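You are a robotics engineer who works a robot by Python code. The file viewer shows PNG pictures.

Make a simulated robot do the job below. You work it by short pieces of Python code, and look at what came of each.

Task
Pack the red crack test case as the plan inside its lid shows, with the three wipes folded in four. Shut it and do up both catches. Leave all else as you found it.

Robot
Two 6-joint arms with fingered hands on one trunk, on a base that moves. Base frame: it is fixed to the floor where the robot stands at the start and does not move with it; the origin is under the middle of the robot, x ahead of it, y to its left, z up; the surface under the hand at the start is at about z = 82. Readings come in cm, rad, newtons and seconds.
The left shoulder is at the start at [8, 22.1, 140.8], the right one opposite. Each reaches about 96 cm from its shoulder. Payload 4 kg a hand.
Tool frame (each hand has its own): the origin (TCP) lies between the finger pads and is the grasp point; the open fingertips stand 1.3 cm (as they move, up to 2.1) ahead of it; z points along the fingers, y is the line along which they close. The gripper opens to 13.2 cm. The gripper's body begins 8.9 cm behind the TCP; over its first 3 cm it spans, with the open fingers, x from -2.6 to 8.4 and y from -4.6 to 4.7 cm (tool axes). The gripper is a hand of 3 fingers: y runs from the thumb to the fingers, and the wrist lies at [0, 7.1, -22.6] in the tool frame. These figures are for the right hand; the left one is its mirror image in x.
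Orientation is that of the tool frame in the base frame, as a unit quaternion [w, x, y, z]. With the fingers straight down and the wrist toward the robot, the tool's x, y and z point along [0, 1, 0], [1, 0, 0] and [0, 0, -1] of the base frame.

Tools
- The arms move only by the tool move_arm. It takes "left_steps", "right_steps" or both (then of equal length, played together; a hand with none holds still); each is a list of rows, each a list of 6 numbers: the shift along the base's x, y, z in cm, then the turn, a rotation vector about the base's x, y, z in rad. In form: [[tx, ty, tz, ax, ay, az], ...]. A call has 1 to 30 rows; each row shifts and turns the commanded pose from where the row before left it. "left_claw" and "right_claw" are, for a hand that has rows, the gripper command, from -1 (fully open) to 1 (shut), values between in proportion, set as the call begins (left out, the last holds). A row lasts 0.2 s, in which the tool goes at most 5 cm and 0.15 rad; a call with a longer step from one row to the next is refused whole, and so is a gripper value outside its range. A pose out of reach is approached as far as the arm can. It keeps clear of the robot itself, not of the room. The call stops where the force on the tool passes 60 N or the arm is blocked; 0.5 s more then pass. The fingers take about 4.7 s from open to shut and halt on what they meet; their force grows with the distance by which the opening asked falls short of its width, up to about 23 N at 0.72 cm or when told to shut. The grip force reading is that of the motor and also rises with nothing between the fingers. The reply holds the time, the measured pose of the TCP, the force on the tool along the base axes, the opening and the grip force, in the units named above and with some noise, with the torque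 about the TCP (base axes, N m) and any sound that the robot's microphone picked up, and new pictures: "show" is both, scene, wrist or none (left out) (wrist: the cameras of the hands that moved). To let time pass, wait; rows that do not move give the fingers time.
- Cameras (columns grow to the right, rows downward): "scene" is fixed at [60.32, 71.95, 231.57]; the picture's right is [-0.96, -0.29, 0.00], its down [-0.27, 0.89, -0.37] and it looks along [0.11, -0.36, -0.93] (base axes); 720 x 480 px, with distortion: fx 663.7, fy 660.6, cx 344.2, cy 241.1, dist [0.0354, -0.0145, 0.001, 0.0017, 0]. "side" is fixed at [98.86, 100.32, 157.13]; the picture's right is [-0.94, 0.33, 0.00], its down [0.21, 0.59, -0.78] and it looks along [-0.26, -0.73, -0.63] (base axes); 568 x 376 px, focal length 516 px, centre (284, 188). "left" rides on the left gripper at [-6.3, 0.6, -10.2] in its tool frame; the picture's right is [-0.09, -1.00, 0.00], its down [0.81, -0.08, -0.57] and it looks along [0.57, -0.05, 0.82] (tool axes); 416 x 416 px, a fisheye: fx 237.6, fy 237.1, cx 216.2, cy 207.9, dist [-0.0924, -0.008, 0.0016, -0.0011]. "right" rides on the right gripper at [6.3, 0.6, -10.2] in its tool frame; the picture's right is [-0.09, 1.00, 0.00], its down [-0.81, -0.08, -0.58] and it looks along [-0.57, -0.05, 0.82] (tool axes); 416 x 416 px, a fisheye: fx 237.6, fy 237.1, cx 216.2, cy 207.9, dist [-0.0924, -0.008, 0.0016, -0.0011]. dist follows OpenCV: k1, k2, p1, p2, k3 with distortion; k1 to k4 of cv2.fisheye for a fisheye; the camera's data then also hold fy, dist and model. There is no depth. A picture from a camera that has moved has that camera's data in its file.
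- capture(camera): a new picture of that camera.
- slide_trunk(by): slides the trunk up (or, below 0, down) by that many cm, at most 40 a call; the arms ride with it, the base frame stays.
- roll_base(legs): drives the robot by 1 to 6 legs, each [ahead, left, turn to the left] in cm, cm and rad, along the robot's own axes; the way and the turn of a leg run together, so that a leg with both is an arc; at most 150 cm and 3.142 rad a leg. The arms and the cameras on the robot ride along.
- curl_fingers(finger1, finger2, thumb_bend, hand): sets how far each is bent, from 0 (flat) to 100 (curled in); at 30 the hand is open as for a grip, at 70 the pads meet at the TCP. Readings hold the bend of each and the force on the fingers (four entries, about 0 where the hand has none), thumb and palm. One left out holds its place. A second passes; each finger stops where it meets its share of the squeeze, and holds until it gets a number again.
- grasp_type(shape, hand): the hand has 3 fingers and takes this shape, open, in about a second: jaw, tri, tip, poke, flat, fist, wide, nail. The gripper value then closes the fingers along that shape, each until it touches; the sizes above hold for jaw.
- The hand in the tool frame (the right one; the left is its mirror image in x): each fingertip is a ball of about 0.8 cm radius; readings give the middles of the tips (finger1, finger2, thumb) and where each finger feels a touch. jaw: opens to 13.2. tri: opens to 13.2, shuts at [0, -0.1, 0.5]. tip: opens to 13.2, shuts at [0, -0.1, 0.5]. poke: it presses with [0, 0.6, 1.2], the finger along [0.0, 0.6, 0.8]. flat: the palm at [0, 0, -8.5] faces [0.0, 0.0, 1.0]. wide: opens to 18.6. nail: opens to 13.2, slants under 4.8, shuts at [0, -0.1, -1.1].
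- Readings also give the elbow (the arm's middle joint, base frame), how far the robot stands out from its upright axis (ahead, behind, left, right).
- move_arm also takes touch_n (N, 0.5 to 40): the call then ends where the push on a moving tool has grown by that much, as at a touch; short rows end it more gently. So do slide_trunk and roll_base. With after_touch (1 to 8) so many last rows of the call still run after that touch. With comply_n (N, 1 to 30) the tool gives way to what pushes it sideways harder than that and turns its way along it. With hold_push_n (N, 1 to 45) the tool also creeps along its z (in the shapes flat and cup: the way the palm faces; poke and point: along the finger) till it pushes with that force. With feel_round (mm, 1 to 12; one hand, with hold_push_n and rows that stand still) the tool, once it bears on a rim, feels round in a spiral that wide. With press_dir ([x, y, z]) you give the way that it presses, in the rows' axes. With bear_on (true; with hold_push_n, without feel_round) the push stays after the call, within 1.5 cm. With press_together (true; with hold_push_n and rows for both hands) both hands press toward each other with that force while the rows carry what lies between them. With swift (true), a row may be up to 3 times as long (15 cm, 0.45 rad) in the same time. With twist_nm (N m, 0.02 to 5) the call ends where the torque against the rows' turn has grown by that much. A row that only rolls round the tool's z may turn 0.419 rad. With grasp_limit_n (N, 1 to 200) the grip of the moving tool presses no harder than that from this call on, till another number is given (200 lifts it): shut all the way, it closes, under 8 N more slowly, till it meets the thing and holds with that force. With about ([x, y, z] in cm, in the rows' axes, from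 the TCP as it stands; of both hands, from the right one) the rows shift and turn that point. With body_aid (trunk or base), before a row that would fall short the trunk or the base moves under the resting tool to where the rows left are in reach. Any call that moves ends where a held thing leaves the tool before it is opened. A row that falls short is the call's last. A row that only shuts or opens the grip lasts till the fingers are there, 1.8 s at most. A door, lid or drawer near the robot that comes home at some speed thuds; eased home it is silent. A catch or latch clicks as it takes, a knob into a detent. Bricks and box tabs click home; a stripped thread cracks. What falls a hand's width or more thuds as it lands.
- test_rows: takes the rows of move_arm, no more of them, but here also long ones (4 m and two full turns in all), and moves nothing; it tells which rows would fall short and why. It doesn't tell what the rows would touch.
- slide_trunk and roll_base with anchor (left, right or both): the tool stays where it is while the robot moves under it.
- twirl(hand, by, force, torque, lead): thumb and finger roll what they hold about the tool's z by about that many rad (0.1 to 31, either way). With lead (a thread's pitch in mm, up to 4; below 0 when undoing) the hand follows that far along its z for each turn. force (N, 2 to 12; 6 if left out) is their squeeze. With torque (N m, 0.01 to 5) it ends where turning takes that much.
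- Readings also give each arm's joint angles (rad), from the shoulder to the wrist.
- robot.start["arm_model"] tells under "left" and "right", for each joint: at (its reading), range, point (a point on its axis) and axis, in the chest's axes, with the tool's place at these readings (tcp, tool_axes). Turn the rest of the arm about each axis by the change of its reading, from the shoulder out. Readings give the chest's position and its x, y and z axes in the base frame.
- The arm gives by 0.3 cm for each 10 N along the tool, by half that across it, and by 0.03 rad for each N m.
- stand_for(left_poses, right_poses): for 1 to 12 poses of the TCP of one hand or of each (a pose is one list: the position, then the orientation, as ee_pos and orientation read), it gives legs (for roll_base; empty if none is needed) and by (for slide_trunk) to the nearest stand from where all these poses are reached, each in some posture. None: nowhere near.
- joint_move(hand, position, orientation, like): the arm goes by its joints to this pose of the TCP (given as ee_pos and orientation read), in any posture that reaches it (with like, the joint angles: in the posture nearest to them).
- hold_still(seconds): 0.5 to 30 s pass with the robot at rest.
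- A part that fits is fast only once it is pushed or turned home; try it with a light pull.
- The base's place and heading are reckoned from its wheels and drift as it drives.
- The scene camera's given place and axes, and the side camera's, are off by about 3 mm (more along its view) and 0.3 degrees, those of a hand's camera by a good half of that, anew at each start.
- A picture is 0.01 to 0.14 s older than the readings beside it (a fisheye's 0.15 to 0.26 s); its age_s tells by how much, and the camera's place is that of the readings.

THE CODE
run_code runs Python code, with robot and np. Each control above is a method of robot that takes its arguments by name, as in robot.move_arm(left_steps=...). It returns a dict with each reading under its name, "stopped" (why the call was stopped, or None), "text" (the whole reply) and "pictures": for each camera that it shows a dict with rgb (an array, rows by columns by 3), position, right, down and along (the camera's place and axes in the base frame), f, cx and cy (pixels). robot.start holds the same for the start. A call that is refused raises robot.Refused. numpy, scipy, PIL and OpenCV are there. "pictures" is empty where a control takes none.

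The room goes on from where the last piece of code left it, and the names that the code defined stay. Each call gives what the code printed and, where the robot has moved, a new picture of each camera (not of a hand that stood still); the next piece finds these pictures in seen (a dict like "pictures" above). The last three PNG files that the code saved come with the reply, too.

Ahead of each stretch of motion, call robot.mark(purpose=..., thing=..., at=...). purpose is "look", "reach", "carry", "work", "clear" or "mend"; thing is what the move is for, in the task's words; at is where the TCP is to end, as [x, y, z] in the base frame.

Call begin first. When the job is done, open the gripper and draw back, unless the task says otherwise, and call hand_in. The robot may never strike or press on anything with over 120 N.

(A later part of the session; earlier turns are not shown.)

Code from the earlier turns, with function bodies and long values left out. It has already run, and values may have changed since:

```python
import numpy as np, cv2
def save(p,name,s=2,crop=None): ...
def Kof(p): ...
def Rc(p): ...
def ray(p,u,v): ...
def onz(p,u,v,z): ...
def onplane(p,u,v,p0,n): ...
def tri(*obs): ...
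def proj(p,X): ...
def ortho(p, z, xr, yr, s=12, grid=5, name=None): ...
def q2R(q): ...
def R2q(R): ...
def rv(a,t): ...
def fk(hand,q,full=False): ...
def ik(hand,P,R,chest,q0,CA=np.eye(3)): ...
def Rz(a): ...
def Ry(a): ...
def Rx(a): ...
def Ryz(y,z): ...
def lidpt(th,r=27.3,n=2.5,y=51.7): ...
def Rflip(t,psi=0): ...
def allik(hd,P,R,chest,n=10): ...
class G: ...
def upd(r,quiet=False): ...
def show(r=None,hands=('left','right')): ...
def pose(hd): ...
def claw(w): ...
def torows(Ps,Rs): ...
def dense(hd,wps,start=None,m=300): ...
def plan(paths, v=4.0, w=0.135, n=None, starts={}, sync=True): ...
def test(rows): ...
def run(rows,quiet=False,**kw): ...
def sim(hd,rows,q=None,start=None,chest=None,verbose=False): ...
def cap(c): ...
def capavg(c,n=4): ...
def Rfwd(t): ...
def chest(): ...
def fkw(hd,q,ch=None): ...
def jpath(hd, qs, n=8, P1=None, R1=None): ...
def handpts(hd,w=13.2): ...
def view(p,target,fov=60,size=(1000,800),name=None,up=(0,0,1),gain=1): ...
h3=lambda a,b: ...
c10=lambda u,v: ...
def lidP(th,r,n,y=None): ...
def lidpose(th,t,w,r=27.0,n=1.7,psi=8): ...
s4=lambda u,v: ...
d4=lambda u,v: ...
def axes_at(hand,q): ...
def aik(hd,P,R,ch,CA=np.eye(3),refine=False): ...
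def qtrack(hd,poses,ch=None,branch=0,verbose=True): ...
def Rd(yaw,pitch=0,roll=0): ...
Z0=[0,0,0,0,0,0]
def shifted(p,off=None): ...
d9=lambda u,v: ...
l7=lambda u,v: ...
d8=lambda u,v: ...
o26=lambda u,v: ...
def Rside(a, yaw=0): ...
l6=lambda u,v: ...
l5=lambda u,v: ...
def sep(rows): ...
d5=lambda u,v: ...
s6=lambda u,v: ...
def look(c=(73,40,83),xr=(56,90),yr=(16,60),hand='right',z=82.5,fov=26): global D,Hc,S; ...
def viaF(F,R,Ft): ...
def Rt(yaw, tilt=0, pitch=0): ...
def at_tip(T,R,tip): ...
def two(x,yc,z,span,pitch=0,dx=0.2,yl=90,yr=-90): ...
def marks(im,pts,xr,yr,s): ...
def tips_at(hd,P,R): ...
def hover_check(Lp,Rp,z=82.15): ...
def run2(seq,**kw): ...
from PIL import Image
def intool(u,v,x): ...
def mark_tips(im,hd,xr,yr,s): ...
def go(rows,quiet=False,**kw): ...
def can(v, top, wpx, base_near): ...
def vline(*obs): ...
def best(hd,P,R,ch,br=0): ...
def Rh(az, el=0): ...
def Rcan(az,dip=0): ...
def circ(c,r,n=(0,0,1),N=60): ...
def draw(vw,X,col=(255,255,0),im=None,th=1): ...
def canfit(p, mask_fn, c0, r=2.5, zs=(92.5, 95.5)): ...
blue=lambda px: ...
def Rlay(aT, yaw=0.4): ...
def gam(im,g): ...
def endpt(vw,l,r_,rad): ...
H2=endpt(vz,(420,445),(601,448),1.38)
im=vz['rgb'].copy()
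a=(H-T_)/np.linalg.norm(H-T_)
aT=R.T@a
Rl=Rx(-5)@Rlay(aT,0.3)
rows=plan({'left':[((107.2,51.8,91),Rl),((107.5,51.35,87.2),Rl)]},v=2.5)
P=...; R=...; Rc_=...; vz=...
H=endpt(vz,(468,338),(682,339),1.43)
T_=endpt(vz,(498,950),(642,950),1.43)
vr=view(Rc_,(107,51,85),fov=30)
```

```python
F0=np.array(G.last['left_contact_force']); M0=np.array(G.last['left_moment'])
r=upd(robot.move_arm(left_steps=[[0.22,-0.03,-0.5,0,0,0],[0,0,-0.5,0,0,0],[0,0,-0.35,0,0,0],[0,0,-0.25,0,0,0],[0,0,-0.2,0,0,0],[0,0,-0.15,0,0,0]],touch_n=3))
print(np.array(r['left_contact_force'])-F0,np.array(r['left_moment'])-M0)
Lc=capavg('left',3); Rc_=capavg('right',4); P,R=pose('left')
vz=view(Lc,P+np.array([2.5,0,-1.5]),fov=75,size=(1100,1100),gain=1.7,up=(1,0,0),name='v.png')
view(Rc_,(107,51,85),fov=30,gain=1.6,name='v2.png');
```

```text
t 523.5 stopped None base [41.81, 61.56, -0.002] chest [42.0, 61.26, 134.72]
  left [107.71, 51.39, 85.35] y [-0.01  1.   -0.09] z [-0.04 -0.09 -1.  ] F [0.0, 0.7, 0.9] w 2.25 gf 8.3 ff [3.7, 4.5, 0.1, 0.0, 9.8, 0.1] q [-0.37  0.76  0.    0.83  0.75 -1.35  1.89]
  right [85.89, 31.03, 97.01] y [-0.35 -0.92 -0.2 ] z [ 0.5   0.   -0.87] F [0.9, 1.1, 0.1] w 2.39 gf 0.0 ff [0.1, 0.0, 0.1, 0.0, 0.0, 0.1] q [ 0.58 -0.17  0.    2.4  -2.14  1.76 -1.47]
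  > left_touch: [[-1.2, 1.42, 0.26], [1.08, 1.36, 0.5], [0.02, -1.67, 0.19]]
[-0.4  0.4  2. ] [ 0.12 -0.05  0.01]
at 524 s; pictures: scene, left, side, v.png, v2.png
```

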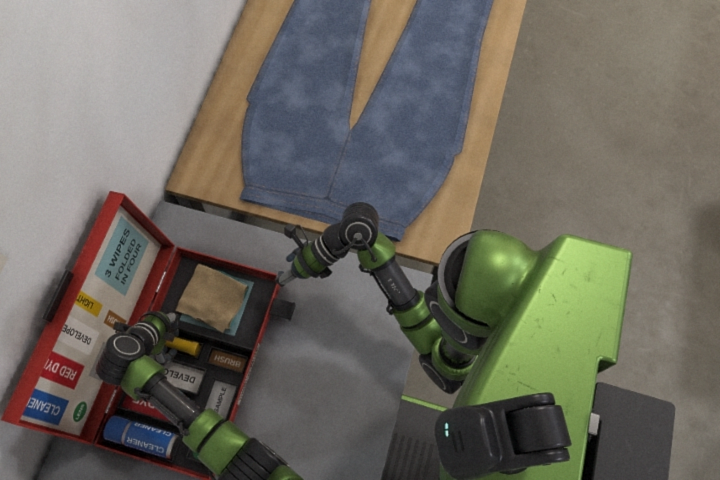

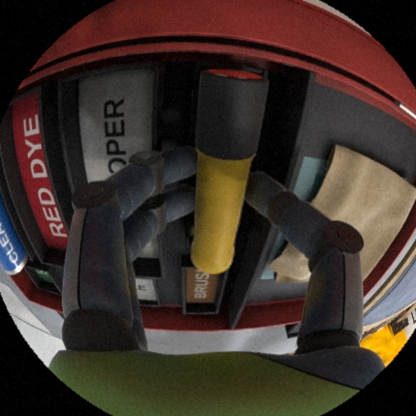

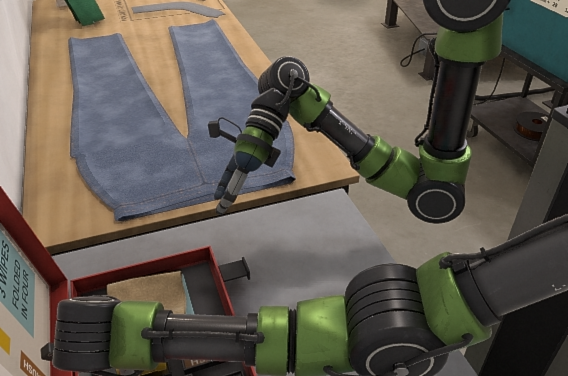

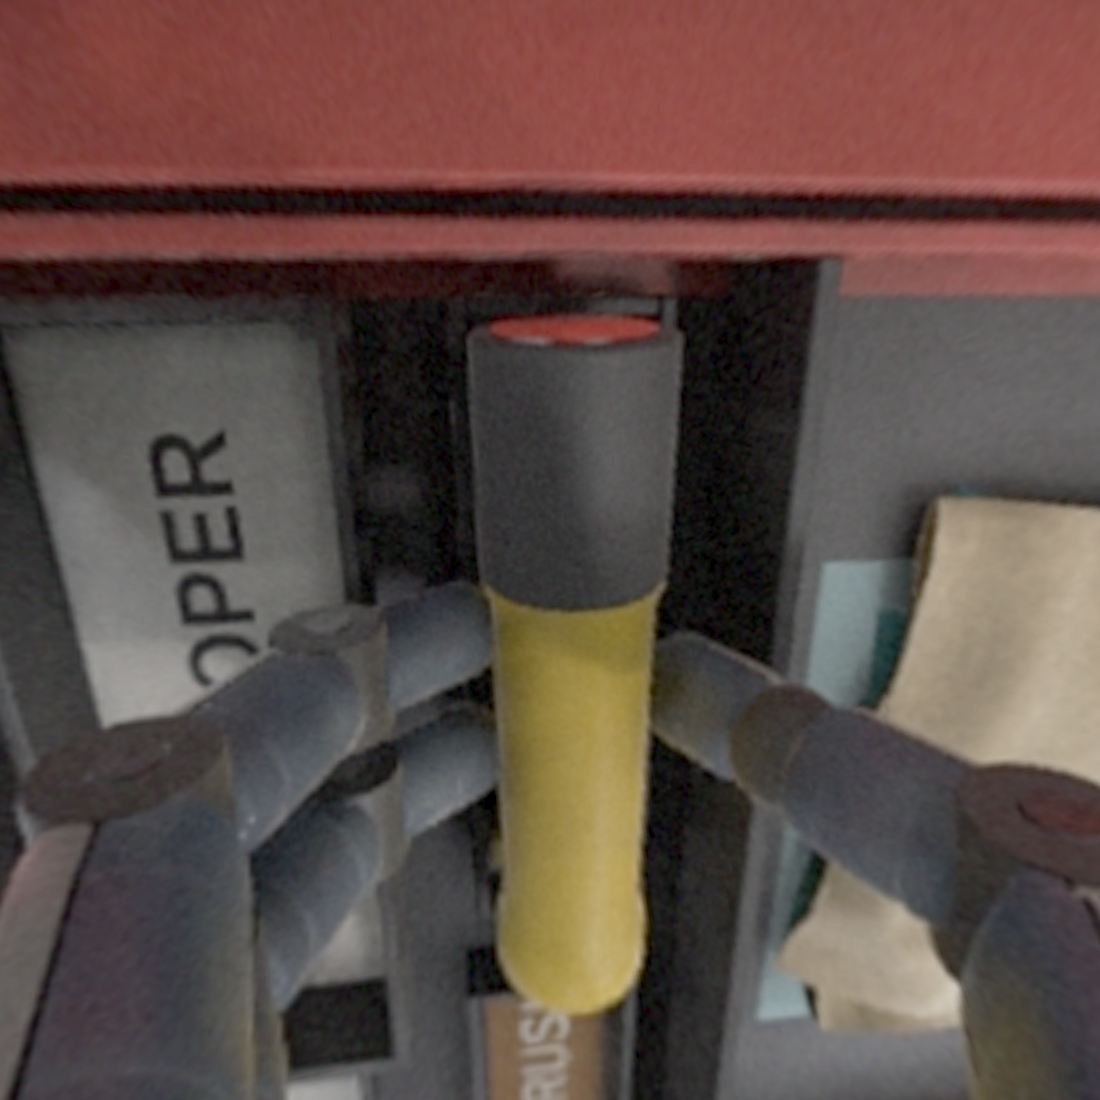

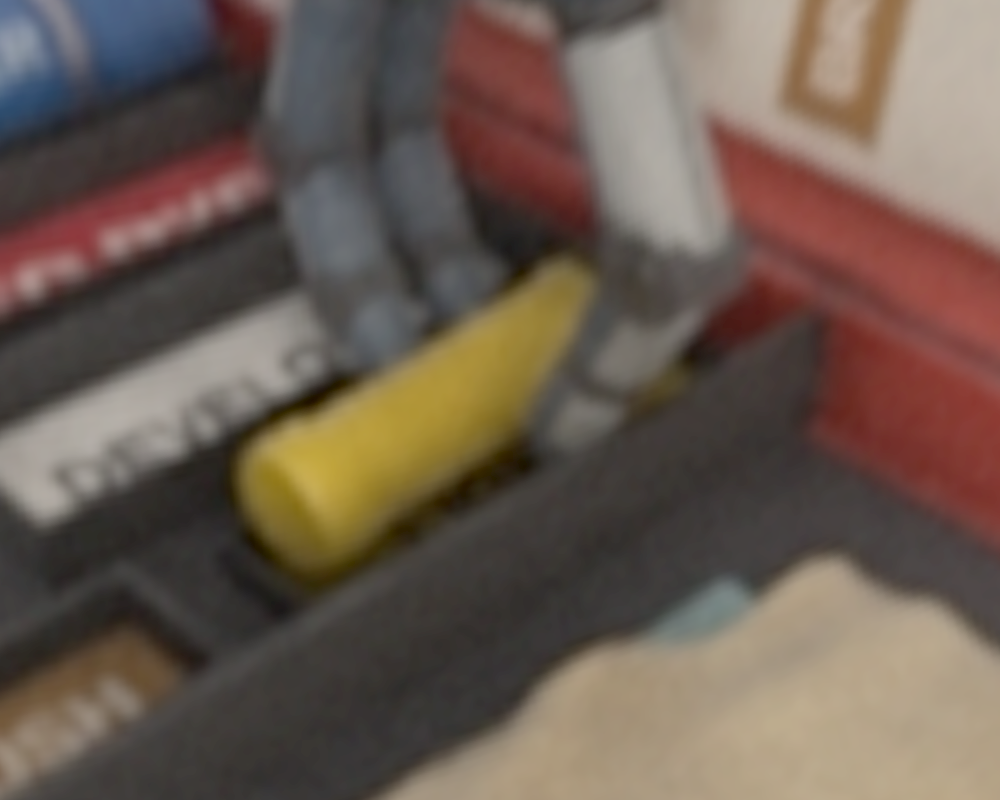

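```python
robot.mark(purpose='clear',thing='light',at=[105,56,96])
r=upd(robot.move_arm(left_steps=[[0,0.2,0.08,0,0,0],[0,0.2,0.1,0,0,0],Z0],left_claw=claw(3.2)))
rows=plan({'left':[((107.4,52.0,89),Rl),((104,57,97),Rt(90,0,-6))]},v=3)
go(rows,True)
Lc=capavg('left',3); Rc_=capavg('right',4); S=capavg('scene',4); L14=Lc
view(Lc,(107,53,84),fov=60,size=(1000,1000),gain=1.6,up=(1,0,0),name='v.png')
view(Rc_,(107,51,85),fov=30,gain=1.6,name='v2.png'); save(Lc,'p1.png')
```

```text
t 524.6 stopped None base [41.81, 61.55, -0.002] chest [42.0, 61.22, 134.72]
  left [107.71, 51.72, 85.47] y [-0.01  1.   -0.09] z [-0.04 -0.09 -1.  ] F [0.2, -1.2, 0.5] w 2.95 gf 0.1 ff [1.3, 0.3, 0.0, 0.0, 0.6, 0.1] q [-0.37  0.76  0.    0.85  0.75 -1.36  1.89]
  right [85.88, 30.99, 97.01] y [-0.35 -0.91 -0.2 ] z [ 0.5   0.   -0.87] F [0.6, 1.2, 0.0] w 2.39 gf 0.1 ff [0.1, 0.0, 0.1, 0.0, 0.1, 0.1] q [ 0.58 -0.17  0.    2.4  -2.14  1.76 -1.47]
  > left_touch: [[-1.19, 3.15, 0.64], -, [0.0, -3.68, 0.16]]
TEST 6 rows: every row is in reach
left fingertips at the last pose, as now bent (base frame): [[105.2, 59.3, 96.6], [102.8, 59.3, 96.4], [104.0, 54.6, 96.6]]
at 527 s; pictures: scene, left, side, v.png, v2.png, p1.png
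```

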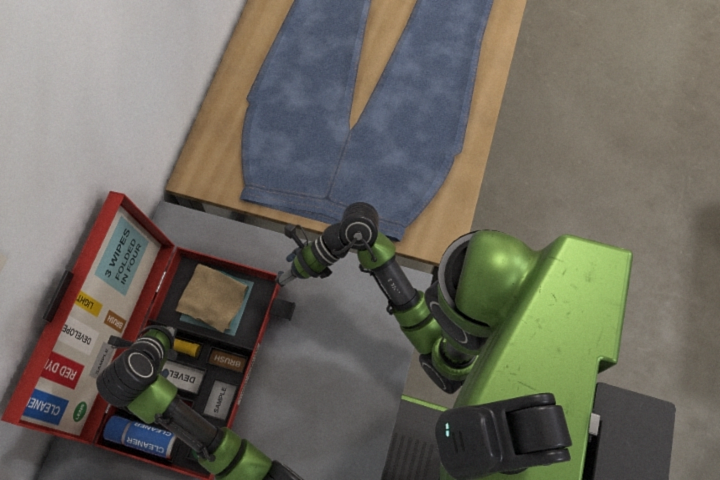

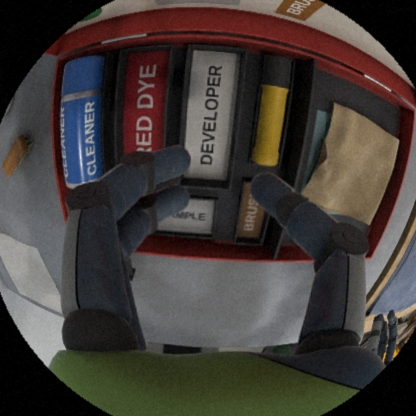

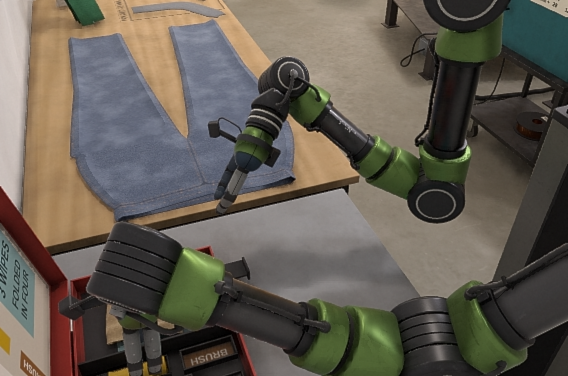

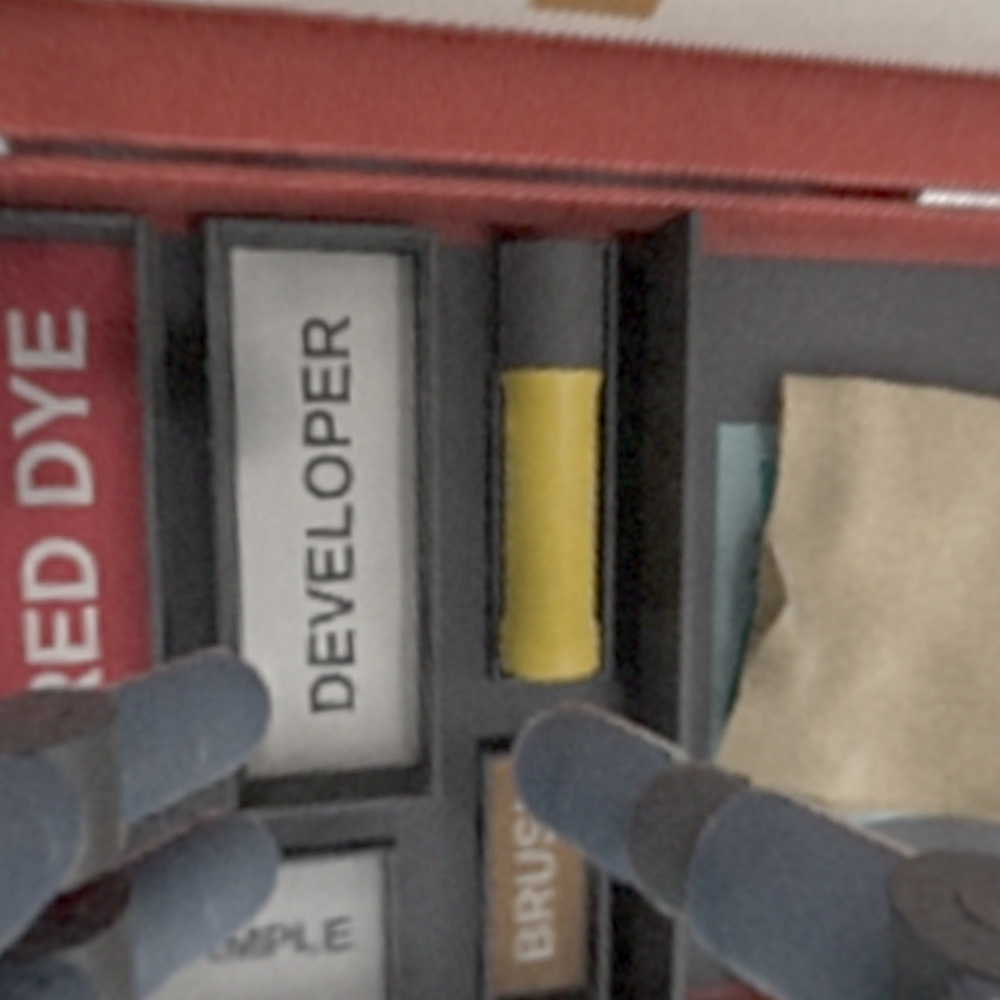

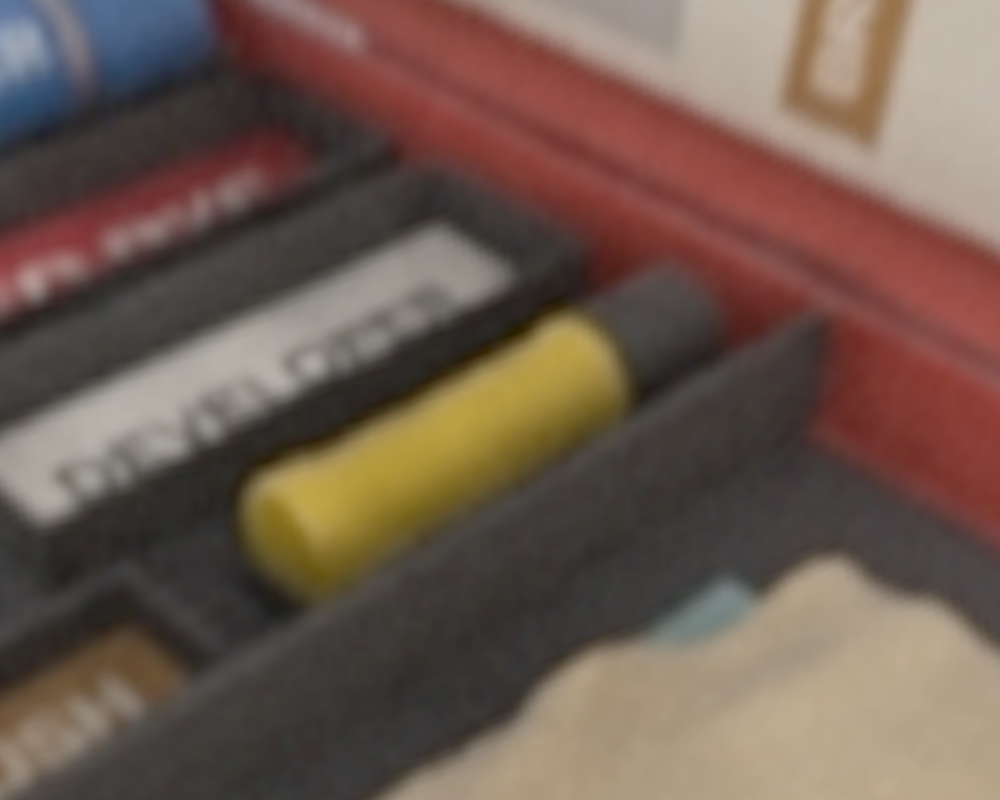

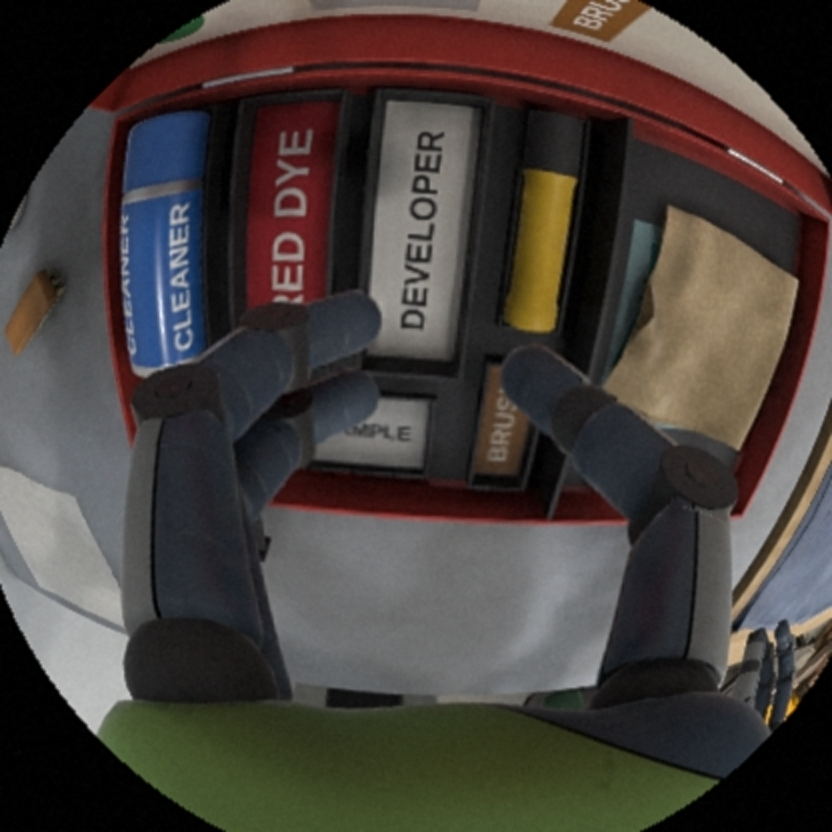

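```python
Bc=np.array([102.7,87.7,84.6])
robot.mark(purpose='reach',thing='brush',at=[102.7,87.7,85])
W=[((102,72,98),Rt(150,0,-4)),((102.3,86.5,92),Rt(208,0,0))]
qs=qtrack('left',W+[((102.7,87.7,85),Rt(210,0,0))])
rows=plan({'left':W},w=0.145)
if go(rows,left_claw=claw(4.6)):
    Lc=capavg('left',4); save(Lc,'p1.png'); L15=Lc
    Image.fromarray(gam(np.hstack([ortho(Lc,85.0,(94,112),(79,97),s=45,grid=1),ortho(L14,85.0,(94,112),(79,97),s=45,grid=1)]),1.3)).save('o.png')
    v=view(Lc,Bc,fov=45,gain=1.3,name='v.png')
```

```text
[102  72  98] [-0.17  0.36  0.    1.9   0.22 -1.53  2.85] marg 0.15 (j6)
    [102.3  86.5  92. ] [-0.    0.32  0.    1.79 -0.31 -1.48 -2.72] marg 0.28 (j6)
    [102.7  87.7  85. ] [ 0.02  0.27  0.    1.64 -0.33 -1.3  -2.65] marg 0.35 (j6)
TEST 16 rows: left hand would fall short: row 11, 12, 13, 14, 15, 16 (row 11: joint 6 at its end (1 is at the shoulder); short by 1.8 cm and 0.157 rad; another posture of the arm reaches the last pose; with body_aid the robot looks for a place from which the rows are in reach)
left fingertips at the last pose, as now bent (base frame): [[99.6, 86.5, 91.6], [100.7, 84.3, 91.6], [104.5, 87.7, 91.7]]
NOT RUN
at 527 s; pictures: scene, side
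```

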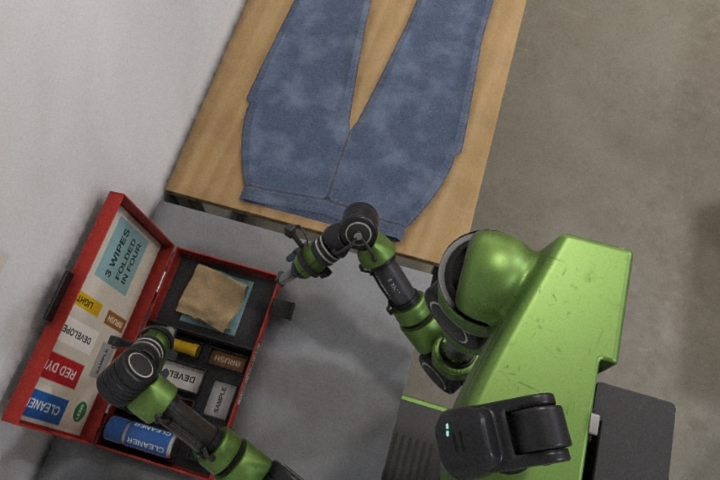

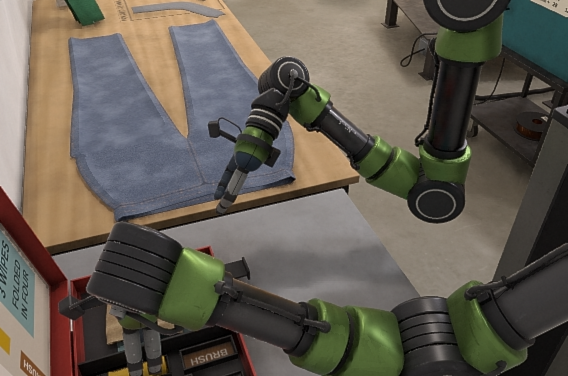

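```python
for cz in (134.7,140,144,148):
    ch=(42,61.2,cz); print(cz)
    for yaw,t,p in ((30,0,0),(30,-8,0),(35,-6,0),(35,-12,0),(42,0,0)): print('  brush',yaw,t,best('left',(102.7,87.7,85),Rt(yaw,t,p),ch))
    for yaw,t in ((48,0),(48,-6),(48,-12),(138,0)): print('  sample',yaw,t,best('left',(88.7,121.2,83.6),Rt(yaw,t,0),ch))
    print('  place brush',best('left',(94.6,51.3,85.5),Rt(90,-6,0),ch),' sample',best('left',(93.2,59.8,84),Rt(90,0,0),ch),' s0',best('left',(93.2,59.8,84),Rt(0,-5,0),ch))
    print('  lens',best('left',(109.5,112.3,84.5),Rt(120,0,0),ch),best('left',(109.5,112.3,84.5),Rt(120,0,-12),ch))
```

```text
134.7
  brush 30 0 -0.32(j5) j0 0.13 j1 0.64 j3 1.05 j5 -2.33
  brush 30 -8 -0.28(j5) j0 0.11 j1 0.54 j3 1.24 j5 -2.29
  brush 35 -6 -0.27(j5) j0 0.13 j1 0.56 j3 1.21 j5 -2.28
  brush 35 -12 -0.23(j5) j0 0.10 j1 0.50 j3 1.32 j5 -2.24
  brush 42 0 -0.26(j5) j0 0.16 j1 0.61 j3 1.10 j5 -2.27
  sample 48 0 -0.29(j5) j0 0.78 j1 0.71 j3 0.89 j5 -2.30
  sample 48 -6 -0.27(j5) j0 0.77 j1 0.62 j3 1.07 j5 -2.28
  sample 48 -12 -0.24(j5) j0 0.77 j1 0.54 j3 1.22 j5 -2.24
  sample 138 0  0.24(j5) j0 0.90 j1 0.47 j3 1.30 j5 -1.76
  place brush  0.47(j5) j0 -0.54 j1 0.42 j3 1.45 j5 -1.54  sample  0.41(j5) j0 -0.36 j1 0.25 j3 1.64 j5 -1.60  s0 -0.33(j5) j0 -0.45 j1 0.45 j3 1.35 j5 -2.34
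  lens OUT  0.53(j5) j0 0.60 j1 0.76 j3 0.79 j5 -1.48
140
  brush 30 0 -0.16(j5) j0 0.13 j1 0.65 j3 0.88 j5 -2.17
  brush 30 -8 -0.13(j5) j0 0.11 j1 0.54 j3 1.09 j5 -2.14
  brush 35 -6 -0.13(j5) j0 0.13 j1 0.56 j3 1.06 j5 -2.13
  brush 35 -12 -0.09(j5) j0 0.10 j1 0.49 j3 1.19 j5 -2.10
  brush 42 0 -0.12(j5) j0 0.16 j1 0.62 j3 0.93 j5 -2.12
  sample 48 0 -0.10(j5) j0 0.78 j1 0.76 j3 0.65 j5 -2.10
  sample 48 -6 -0.11(j5) j0 0.77 j1 0.63 j3 0.89 j5 -2.12
  sample 48 -12 -0.08(j5) j0 0.77 j1 0.54 j3 1.06 j5 -2.09
  sample 138 0  0.36(j5) j0 0.90 j1 0.46 j3 1.15 j5 -1.65
  place brush  0.59(j5) j0 -0.54 j1 0.40 j3 1.32 j5 -1.41  sample  0.53(j5) j0 -0.36 j1 0.23 j3 1.51 j5 -1.48  s0 -0.19(j5) j0 -0.45 j1 0.45 j3 1.21 j5 -2.20
  lens OUT  0.23(j3) j0 0.60 j1 0.84 j3 0.48 j5 -1.32
144
  brush 30 0 -0.02(j5) j0 0.13 j1 0.70 j3 0.68 j5 -2.02
  brush 30 -8 -0.01(j5) j0 0.11 j1 0.55 j3 0.95 j5 -2.02
  brush 35 -6 -0.00(j5) j0 0.13 j1 0.58 j3 0.91 j5 -2.01
  brush 35 -12  0.03(j5) j0 0.10 j1 0.49 j3 1.06 j5 -1.98
  brush 42 0  0.02(j5) j0 0.16 j1 0.66 j3 0.74 j5 -1.99
  sample 48 0 OUT
  sample 48 -6  0.04(j5) j0 0.77 j1 0.68 j3 0.69 j5 -1.96
  sample 48 -12  0.05(j5) j0 0.77 j1 0.56 j3 0.91 j5 -1.96
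  sample 138 0  0.46(j5) j0 0.90 j1 0.48 j3 1.01 j5 -1.55
  place brush  0.70(j5) j0 -0.54 j1 0.41 j3 1.20 j5 -1.31  sample  0.62(j5) j0 -0.36 j1 0.23 j3 1.39 j5 -1.39  s0 -0.07(j5) j0 -0.45 j1 0.46 j3 1.07 j5 -2.08
  lens OUT OUT
148
  brush 30 0 OUT
  brush 30 -8  0.14(j5) j0 0.11 j1 0.60 j3 0.76 j5 -1.87
  brush 35 -6  0.15(j5) j0 0.13 j1 0.63 j3 0.70 j5 -1.86
  brush 35 -12  0.16(j5) j0 0.10 j1 0.52 j3 0.89 j5 -1.84
  brush 42 0  0.16(j3) j0 0.16 j1 0.77 j3 0.41 j5 -1.78
  sample 48 0 OUT
  sample 48 -6 OUT
  sample 48 -12  0.21(j5) j0 0.77 j1 0.61 j3 0.69 j5 -1.79
  sample 138 0  0.57(j3) j0 0.90 j1 0.52 j3 0.82 j5 -1.44
  place brush  0.80(j3) j0 -0.54 j1 0.42 j3 1.05 j5 -1.20  sample  0.72(j5) j0 -0.36 j1 0.24 j3 1.26 j5 -1.29  s0  0.06(j5) j0 -0.45 j1 0.49 j3 0.90 j5 -1.94
  lens OUT OUT
at 527 s; pictures: none, as the robot has not moved
```

```python
for bx,by in ((42,68),(42,72),(45,72),(42,78)):
  for cz in (143,147,151):
    ch=(bx,by,cz); print(ch)
    print('  brush',best('left',(102.7,87.7,85),Rt(31,0,0),ch),'| pl',best('left',(94.6,51.3,85.5),Rt(90,3,0),ch))
    print('  sample',best('left',(88.7,121.2,83.6),Rt(48,0,0),ch),'| pl',best('left',(93.2,59.8,84),Rt(90,0,0),ch))
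    print('  lens',best('left',(109.5,112.3,84.5),Rt(120,0,-5),ch))
  ch=(bx,by,135); print('  cans@135',best('left',(105.8,57.6,86.8),Rt(90,0,3),ch),'|',best('left',(110.5,122.3,89.2),Rcan(42,3),ch),'|',best('left',(113,93.2,89.2),Rcan(15,3),ch))
```

```text
(42, 68, 143)
  brush -0.04(j5) j0 0.02 j1 0.65 j3 0.79 j5 -2.05 | pl  0.82(j5) j0 -0.59 j1 0.46 j3 1.11 j5 -1.18
  sample -0.14(j5) j0 0.69 j1 0.57 j3 0.89 j5 -2.15 | pl  0.70(j5) j0 -0.49 j1 0.31 j3 1.31 j5 -1.31
  lens  0.22(j3) j0 0.48 j1 0.81 j3 0.47 j5 -1.28
(42, 68, 147)
  brush  0.14(j5) j0 0.02 j1 0.73 j3 0.52 j5 -1.87 | pl  0.70(j3) j0 -0.59 j1 0.49 j3 0.95 j5 -1.08
  sample  0.02(j5) j0 0.69 j1 0.63 j3 0.66 j5 -1.99 | pl  0.80(j5) j0 -0.49 j1 0.32 j3 1.17 j5 -1.21
  lens OUT
(42, 68, 151)
  brush OUT | pl  0.49(j3) j0 -0.59 j1 0.54 j3 0.74 j5 -0.96
  sample OUT | pl  0.75(j3) j0 -0.49 j1 0.36 j3 1.00 j5 -1.10
  lens OUT
  cans@135  0.60(j5) j0 -0.41 j1 0.75 j3 0.90 j5 -1.41 |  0.93(j3) j0 0.52 j1 0.23 j3 1.18 j5 -0.49 |  1.13(j3) j0 0.10 j1 0.07 j3 1.38 j5 -0.54
(42, 72, 143)
  brush -0.01(j5) j0 -0.04 j1 0.65 j3 0.78 j5 -2.02 | pl  0.73(j3) j0 -0.65 j1 0.54 j3 0.98 j5 -1.11
  sample -0.20(j5) j0 0.64 j1 0.48 j3 1.04 j5 -2.21 | pl  0.76(j5) j0 -0.55 j1 0.37 j3 1.22 j5 -1.24
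  lens  0.45(j3) j0 0.42 j1 0.69 j3 0.70 j5 -1.31
(42, 72, 147)
  brush  0.17(j5) j0 -0.04 j1 0.74 j3 0.51 j5 -1.84 | pl  0.54(j3) j0 -0.65 j1 0.58 j3 0.79 j5 -0.99
  sample -0.06(j5) j0 0.64 j1 0.51 j3 0.87 j5 -2.07 | pl  0.83(j3) j0 -0.55 j1 0.39 j3 1.08 j5 -1.14
  lens OUT
(42, 72, 151)
  brush OUT | pl  0.23(j3) j0 -0.65 j1 0.69 j3 0.48 j5 -0.84
  sample  0.12(j5) j0 0.64 j1 0.59 j3 0.60 j5 -1.88 | pl  0.64(j3) j0 -0.55 j1 0.43 j3 0.89 j5 -1.03
  lens OUT
  cans@135  0.50(j3) j0 -0.47 j1 0.83 j3 0.75 j5 -1.32 |  1.01(j3) j0 0.44 j1 0.17 j3 1.26 j5 -0.41 |  1.14(j3) j0 0.01 j1 0.07 j3 1.39 j5 -0.45
(45, 72, 143)
  brush -0.09(j5) j0 -0.05 j1 0.53 j3 1.00 j5 -2.10 | pl  0.86(j3) j0 -0.69 j1 0.46 j3 1.11 j5 -1.13
  sample -0.25(j5) j0 0.67 j1 0.40 j3 1.17 j5 -2.26 | pl  0.75(j5) j0 -0.59 j1 0.29 j3 1.33 j5 -1.26
  lens  0.61(j5) j0 0.44 j1 0.56 j3 0.92 j5 -1.39
(45, 72, 147)
  brush  0.04(j5) j0 -0.05 j1 0.57 j3 0.82 j5 -1.97 | pl  0.70(j3) j0 -0.69 j1 0.49 j3 0.95 j5 -1.02
  sample -0.12(j5) j0 0.67 j1 0.42 j3 1.01 j5 -2.13 | pl  0.85(j5) j0 -0.59 j1 0.31 j3 1.20 j5 -1.15
  lens  0.46(j3) j0 0.44 j1 0.61 j3 0.71 j5 -1.28
(45, 72, 151)
  brush  0.22(j5) j0 -0.05 j1 0.66 j3 0.53 j5 -1.78 | pl  0.49(j3) j0 -0.69 j1 0.54 j3 0.74 j5 -0.90
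  sample  0.03(j5) j0 0.67 j1 0.47 j3 0.81 j5 -1.97 | pl  0.78(j3) j0 -0.59 j1 0.34 j3 1.03 j5 -1.05
  lens OUT
  cans@135  0.62(j5) j0 -0.49 j1 0.71 j3 0.97 j5 -1.39 |  1.11(j3) j0 0.47 j1 0.09 j3 1.36 j5 -0.44 |  1.08(j3) j0 0.01 j1 -0.02 j3 1.49 j5 -0.45
(42, 78, 143)
  brush  0.05(j5) j0 -0.14 j1 0.68 j3 0.73 j5 -1.96 | pl  0.42(j3) j0 -0.73 j1 0.72 j3 0.67 j5 -0.96
  sample -0.24(j5) j0 0.54 j1 0.37 j3 1.22 j5 -2.25 | pl  0.80(j3) j0 -0.65 j1 0.48 j3 1.05 j5 -1.14
  lens  0.63(j3) j0 0.33 j1 0.58 j3 0.88 j5 -1.30
(42, 78, 147)
  brush  0.15(j3) j0 -0.14 j1 0.79 j3 0.40 j5 -1.76 | pl OUT
  sample -0.11(j5) j0 0.54 j1 0.39 j3 1.07 j5 -2.12 | pl  0.62(j3) j0 -0.65 j1 0.51 j3 0.87 j5 -1.03
  lens  0.40(j3) j0 0.33 j1 0.64 j3 0.65 j5 -1.18
(42, 78, 151)
  brush OUT | pl OUT
  sample  0.03(j5) j0 0.54 j1 0.43 j3 0.87 j5 -1.98 | pl  0.37(j3) j0 -0.65 j1 0.59 j3 0.62 j5 -0.89
  lens OUT
  cans@135 OUT |  1.02(j4) j0 0.31 j1 0.11 j3 1.34 j5 -0.28 |  1.06(j4) j0 -0.14 j1 0.08 j3 1.38 j5 -0.30
at 527 s; pictures: none, as the robot has not moved
```

```python
ch=(42,61.2,146.2)
W=[((103,72,101),Rt(86,-2,-10)),((102.5,86.5,90.5),Rt(62,-8,-2))]
qtrack('left',W+[((102.7,87.7,87.5),Rt(44,-6,0)),((102.7,87.7,85),Rt(32,-3,0))],ch=ch)
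r=upd(robot.slide_trunk(by=11.5),True)
rows=plan({'left':W},w=0.145)
if go(rows,left_claw=claw(5.0)):
    Lc=capavg('left',4); save(Lc,'p1.png'); L15=Lc
    Image.fromarray(gam(np.hstack([ortho(Lc,85.0,(94,112),(79,97),s=45,grid=1),ortho(L14,85.0,(94,112),(79,97),s=45,grid=1)]),1.3)).save('o.png')
    v=view(Lc,Bc,fov=45,gain=1.3,name='v.png')
```

```text
[103  72 101] [-0.1   0.38  0.    1.61  0.66 -1.75  1.75] marg 0.25 (j5)
    [102.5  86.5  90.5] [ 0.12  0.46  0.    1.21  0.49 -1.94  1.06] marg 0.07 (j5)
    [102.7  87.7  87.5] [ 0.14  0.56  0.    0.95  0.37 -1.98  0.7 ] marg 0.03 (j5)
    [102.7  87.7  85. ] [ 0.13  0.67  0.    0.68  0.27 -1.94  0.45] marg 0.07 (j5)
TEST 10 rows: every row is in reach
left fingertips at the last pose, as now bent (base frame): [[104.6, 88.1, 90.5], [102.5, 89.3, 90.4], [101.3, 84.4, 89.8]]
t 531.9 stopped None base [41.81, 61.56, -0.002] chest [41.99, 61.34, 146.19]
  left [102.45, 86.5, 90.55] y [0.46 0.88 0.15] z [ 0.1   0.12 -0.99] F [0.3, 0.4, 0.3] w 4.93 gf 0.0 ff [0.0, 0.0, 0.0, 0.0, 0.0, 0.1] q [ 0.12  0.44  0.    1.24  0.49 -1.95  1.08]
  right [85.89, 31.05, 108.5] y [-0.35 -0.92 -0.2 ] z [ 0.5   0.   -0.87] F [1.0, 1.1, 0.0] w 2.39 gf 0.1 ff [0.1, 0.0, 0.1, 0.0, 0.0, 0.1] q [ 0.58 -0.17  0.    2.4  -2.14  1.76 -1.47]
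at 532 s; pictures: scene, right, left, side, p1.png, o.png, v.png
```

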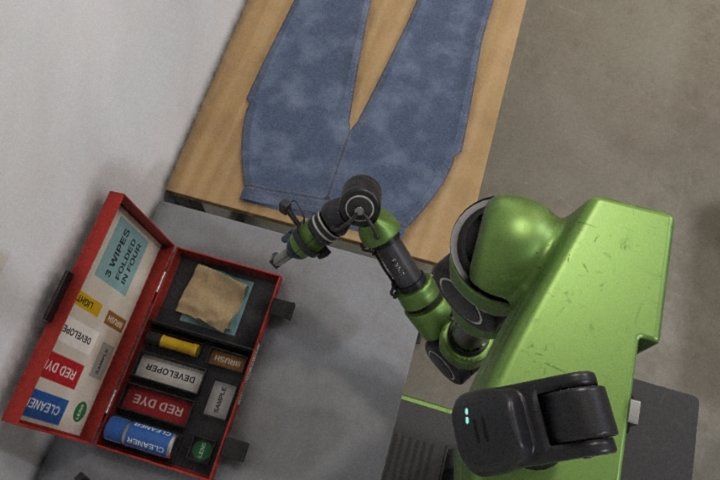

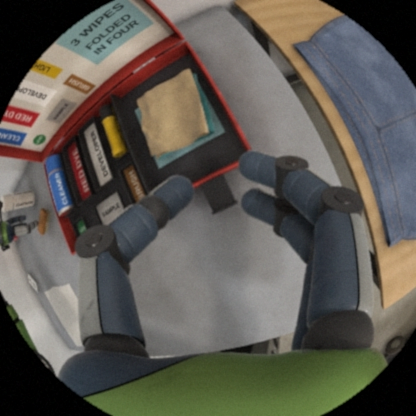

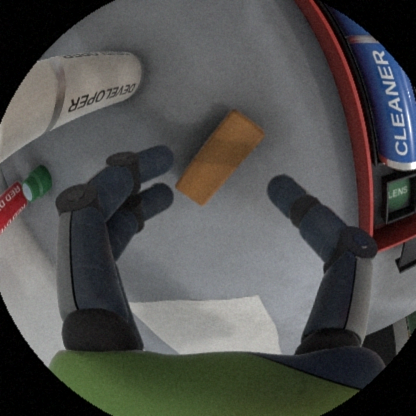

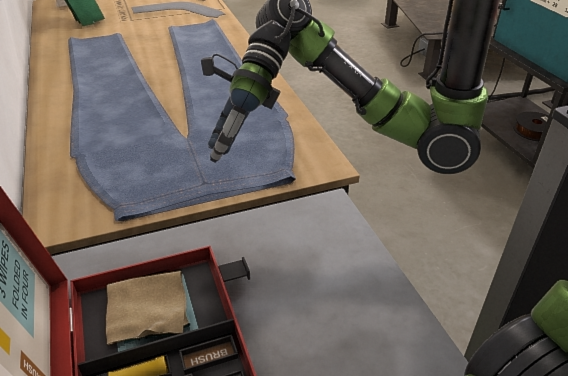

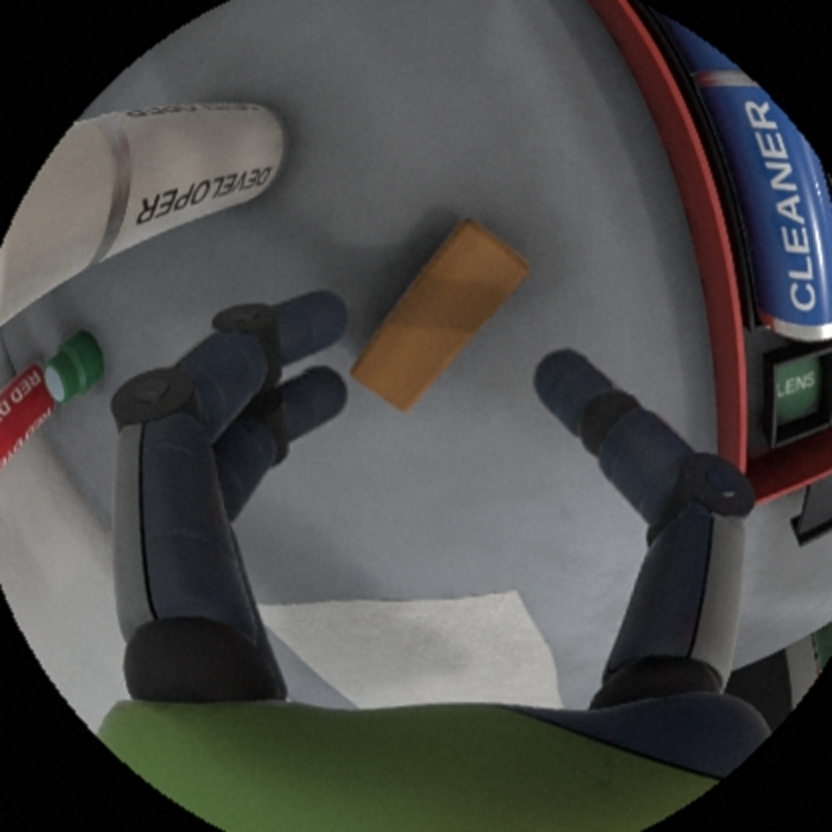

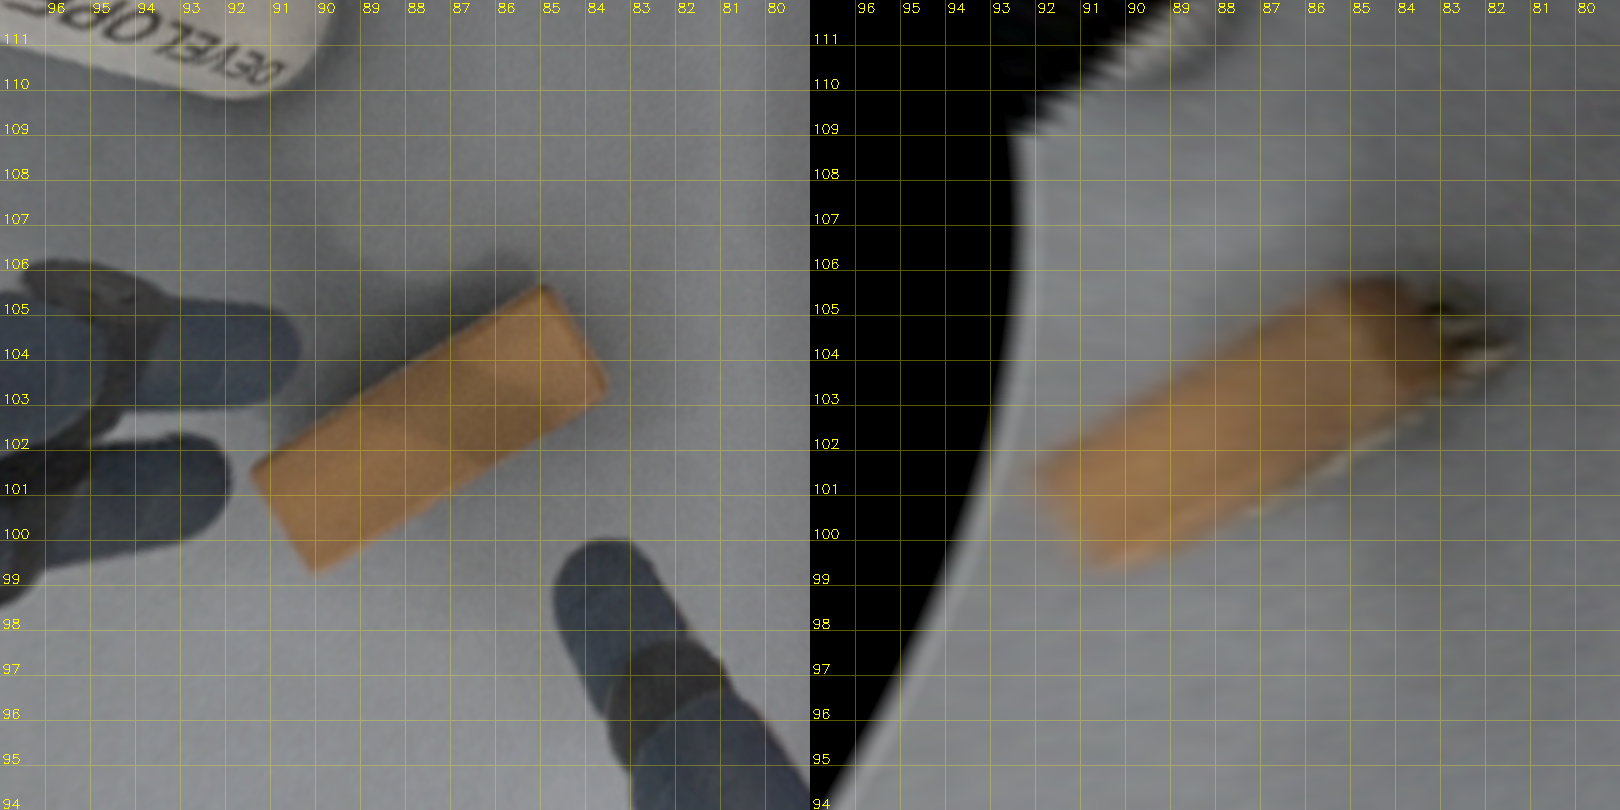

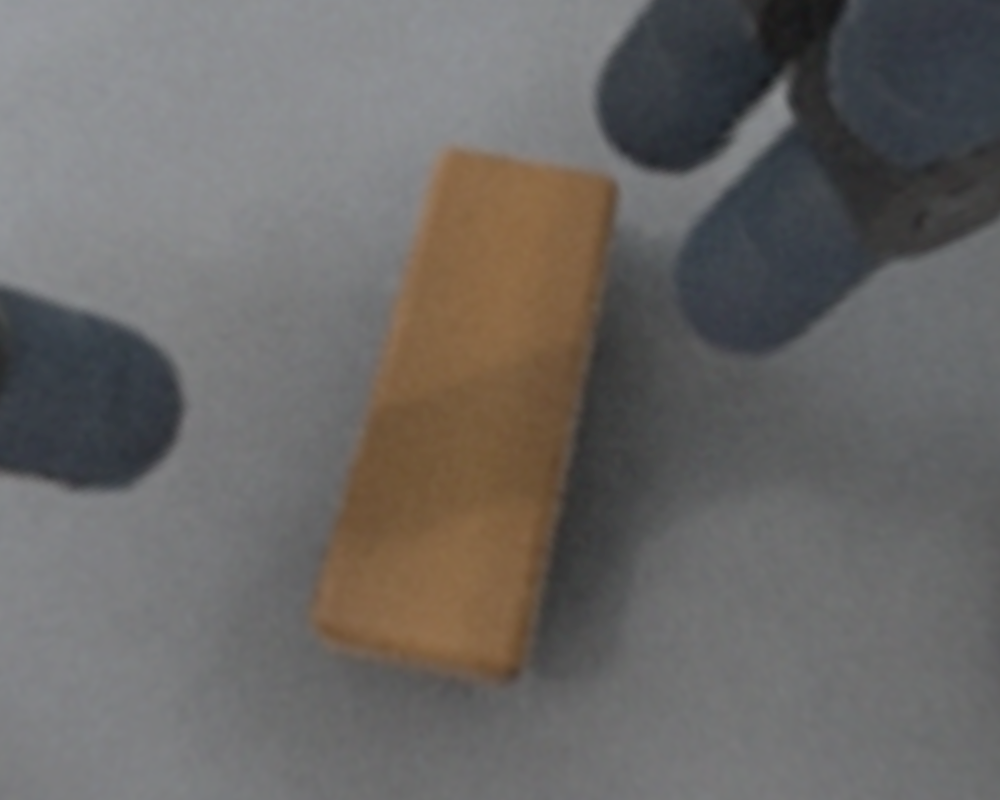

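```python
Rg=Rt(32,-2.5,0); Pg=np.array([102.5,87.4,85.25])+0.15*Rg[:,1]
rows=plan({'left':[((102.6,87.4,87.6),Rt(44,-6,0)),(Pg,Rg)]},v=2,w=0.13)
if go(rows,True,left_claw=claw(4.2)):
    save(cap('left'),'p1.png')
    r=upd(robot.move_arm(left_steps=[Z0],left_claw=1,grasp_limit_n=9)); print(r['left_fingertips'])
    Lc=capavg('left',3); save(Lc,'p2.png'); Pb,Rb=pose('left')
    Image.fromarray(gam(ortho(Lc,85.3,(96,110),(80,94),s=60,grid=1),1.3)).save('o.png'); L16=Lc
```

```text
TEST 6 rows: every row is in reach
left fingertips at the last pose, as now bent (base frame): [[106.0, 88.3, 84.9], [104.8, 90.3, 84.9], [99.7, 85.7, 84.7]]
t 535.2 stopped None base [41.81, 61.56, -0.002] chest [42.03, 61.35, 146.19]
  left [102.64, 87.55, 85.23] y [0.85 0.53 0.04] z [ 0.04  0.02 -1.  ] F [-0.2, -0.6, 2.3] w 2.84 gf 8.9 ff [3.7, 3.7, 0.0, 0.0, 7.4, 0.1] q [ 0.13  0.64  0.    0.74  0.28 -1.97  0.46]
  right [85.9, 31.06, 108.51] y [-0.35 -0.92 -0.2 ] z [ 0.5   0.   -0.87] F [0.5, 1.0, 0.0] w 2.39 gf 0.0 ff [0.0, 0.0, 0.0, 0.0, 0.0, 0.0] q [ 0.58 -0.17  0.    2.4  -2.14  1.76 -1.47]
  > left_touch: [[-1.17, 1.47, 0.53], [1.18, 1.55, 0.43], [0.03, -1.45, 0.45]]
[[-1.21, 2.12, 0.54], [1.18, 2.06, 0.56], [-0.01, -2.14, 0.28]]
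at 535 s; pictures: scene, left, side, p1.png, p2.png, o.png
```

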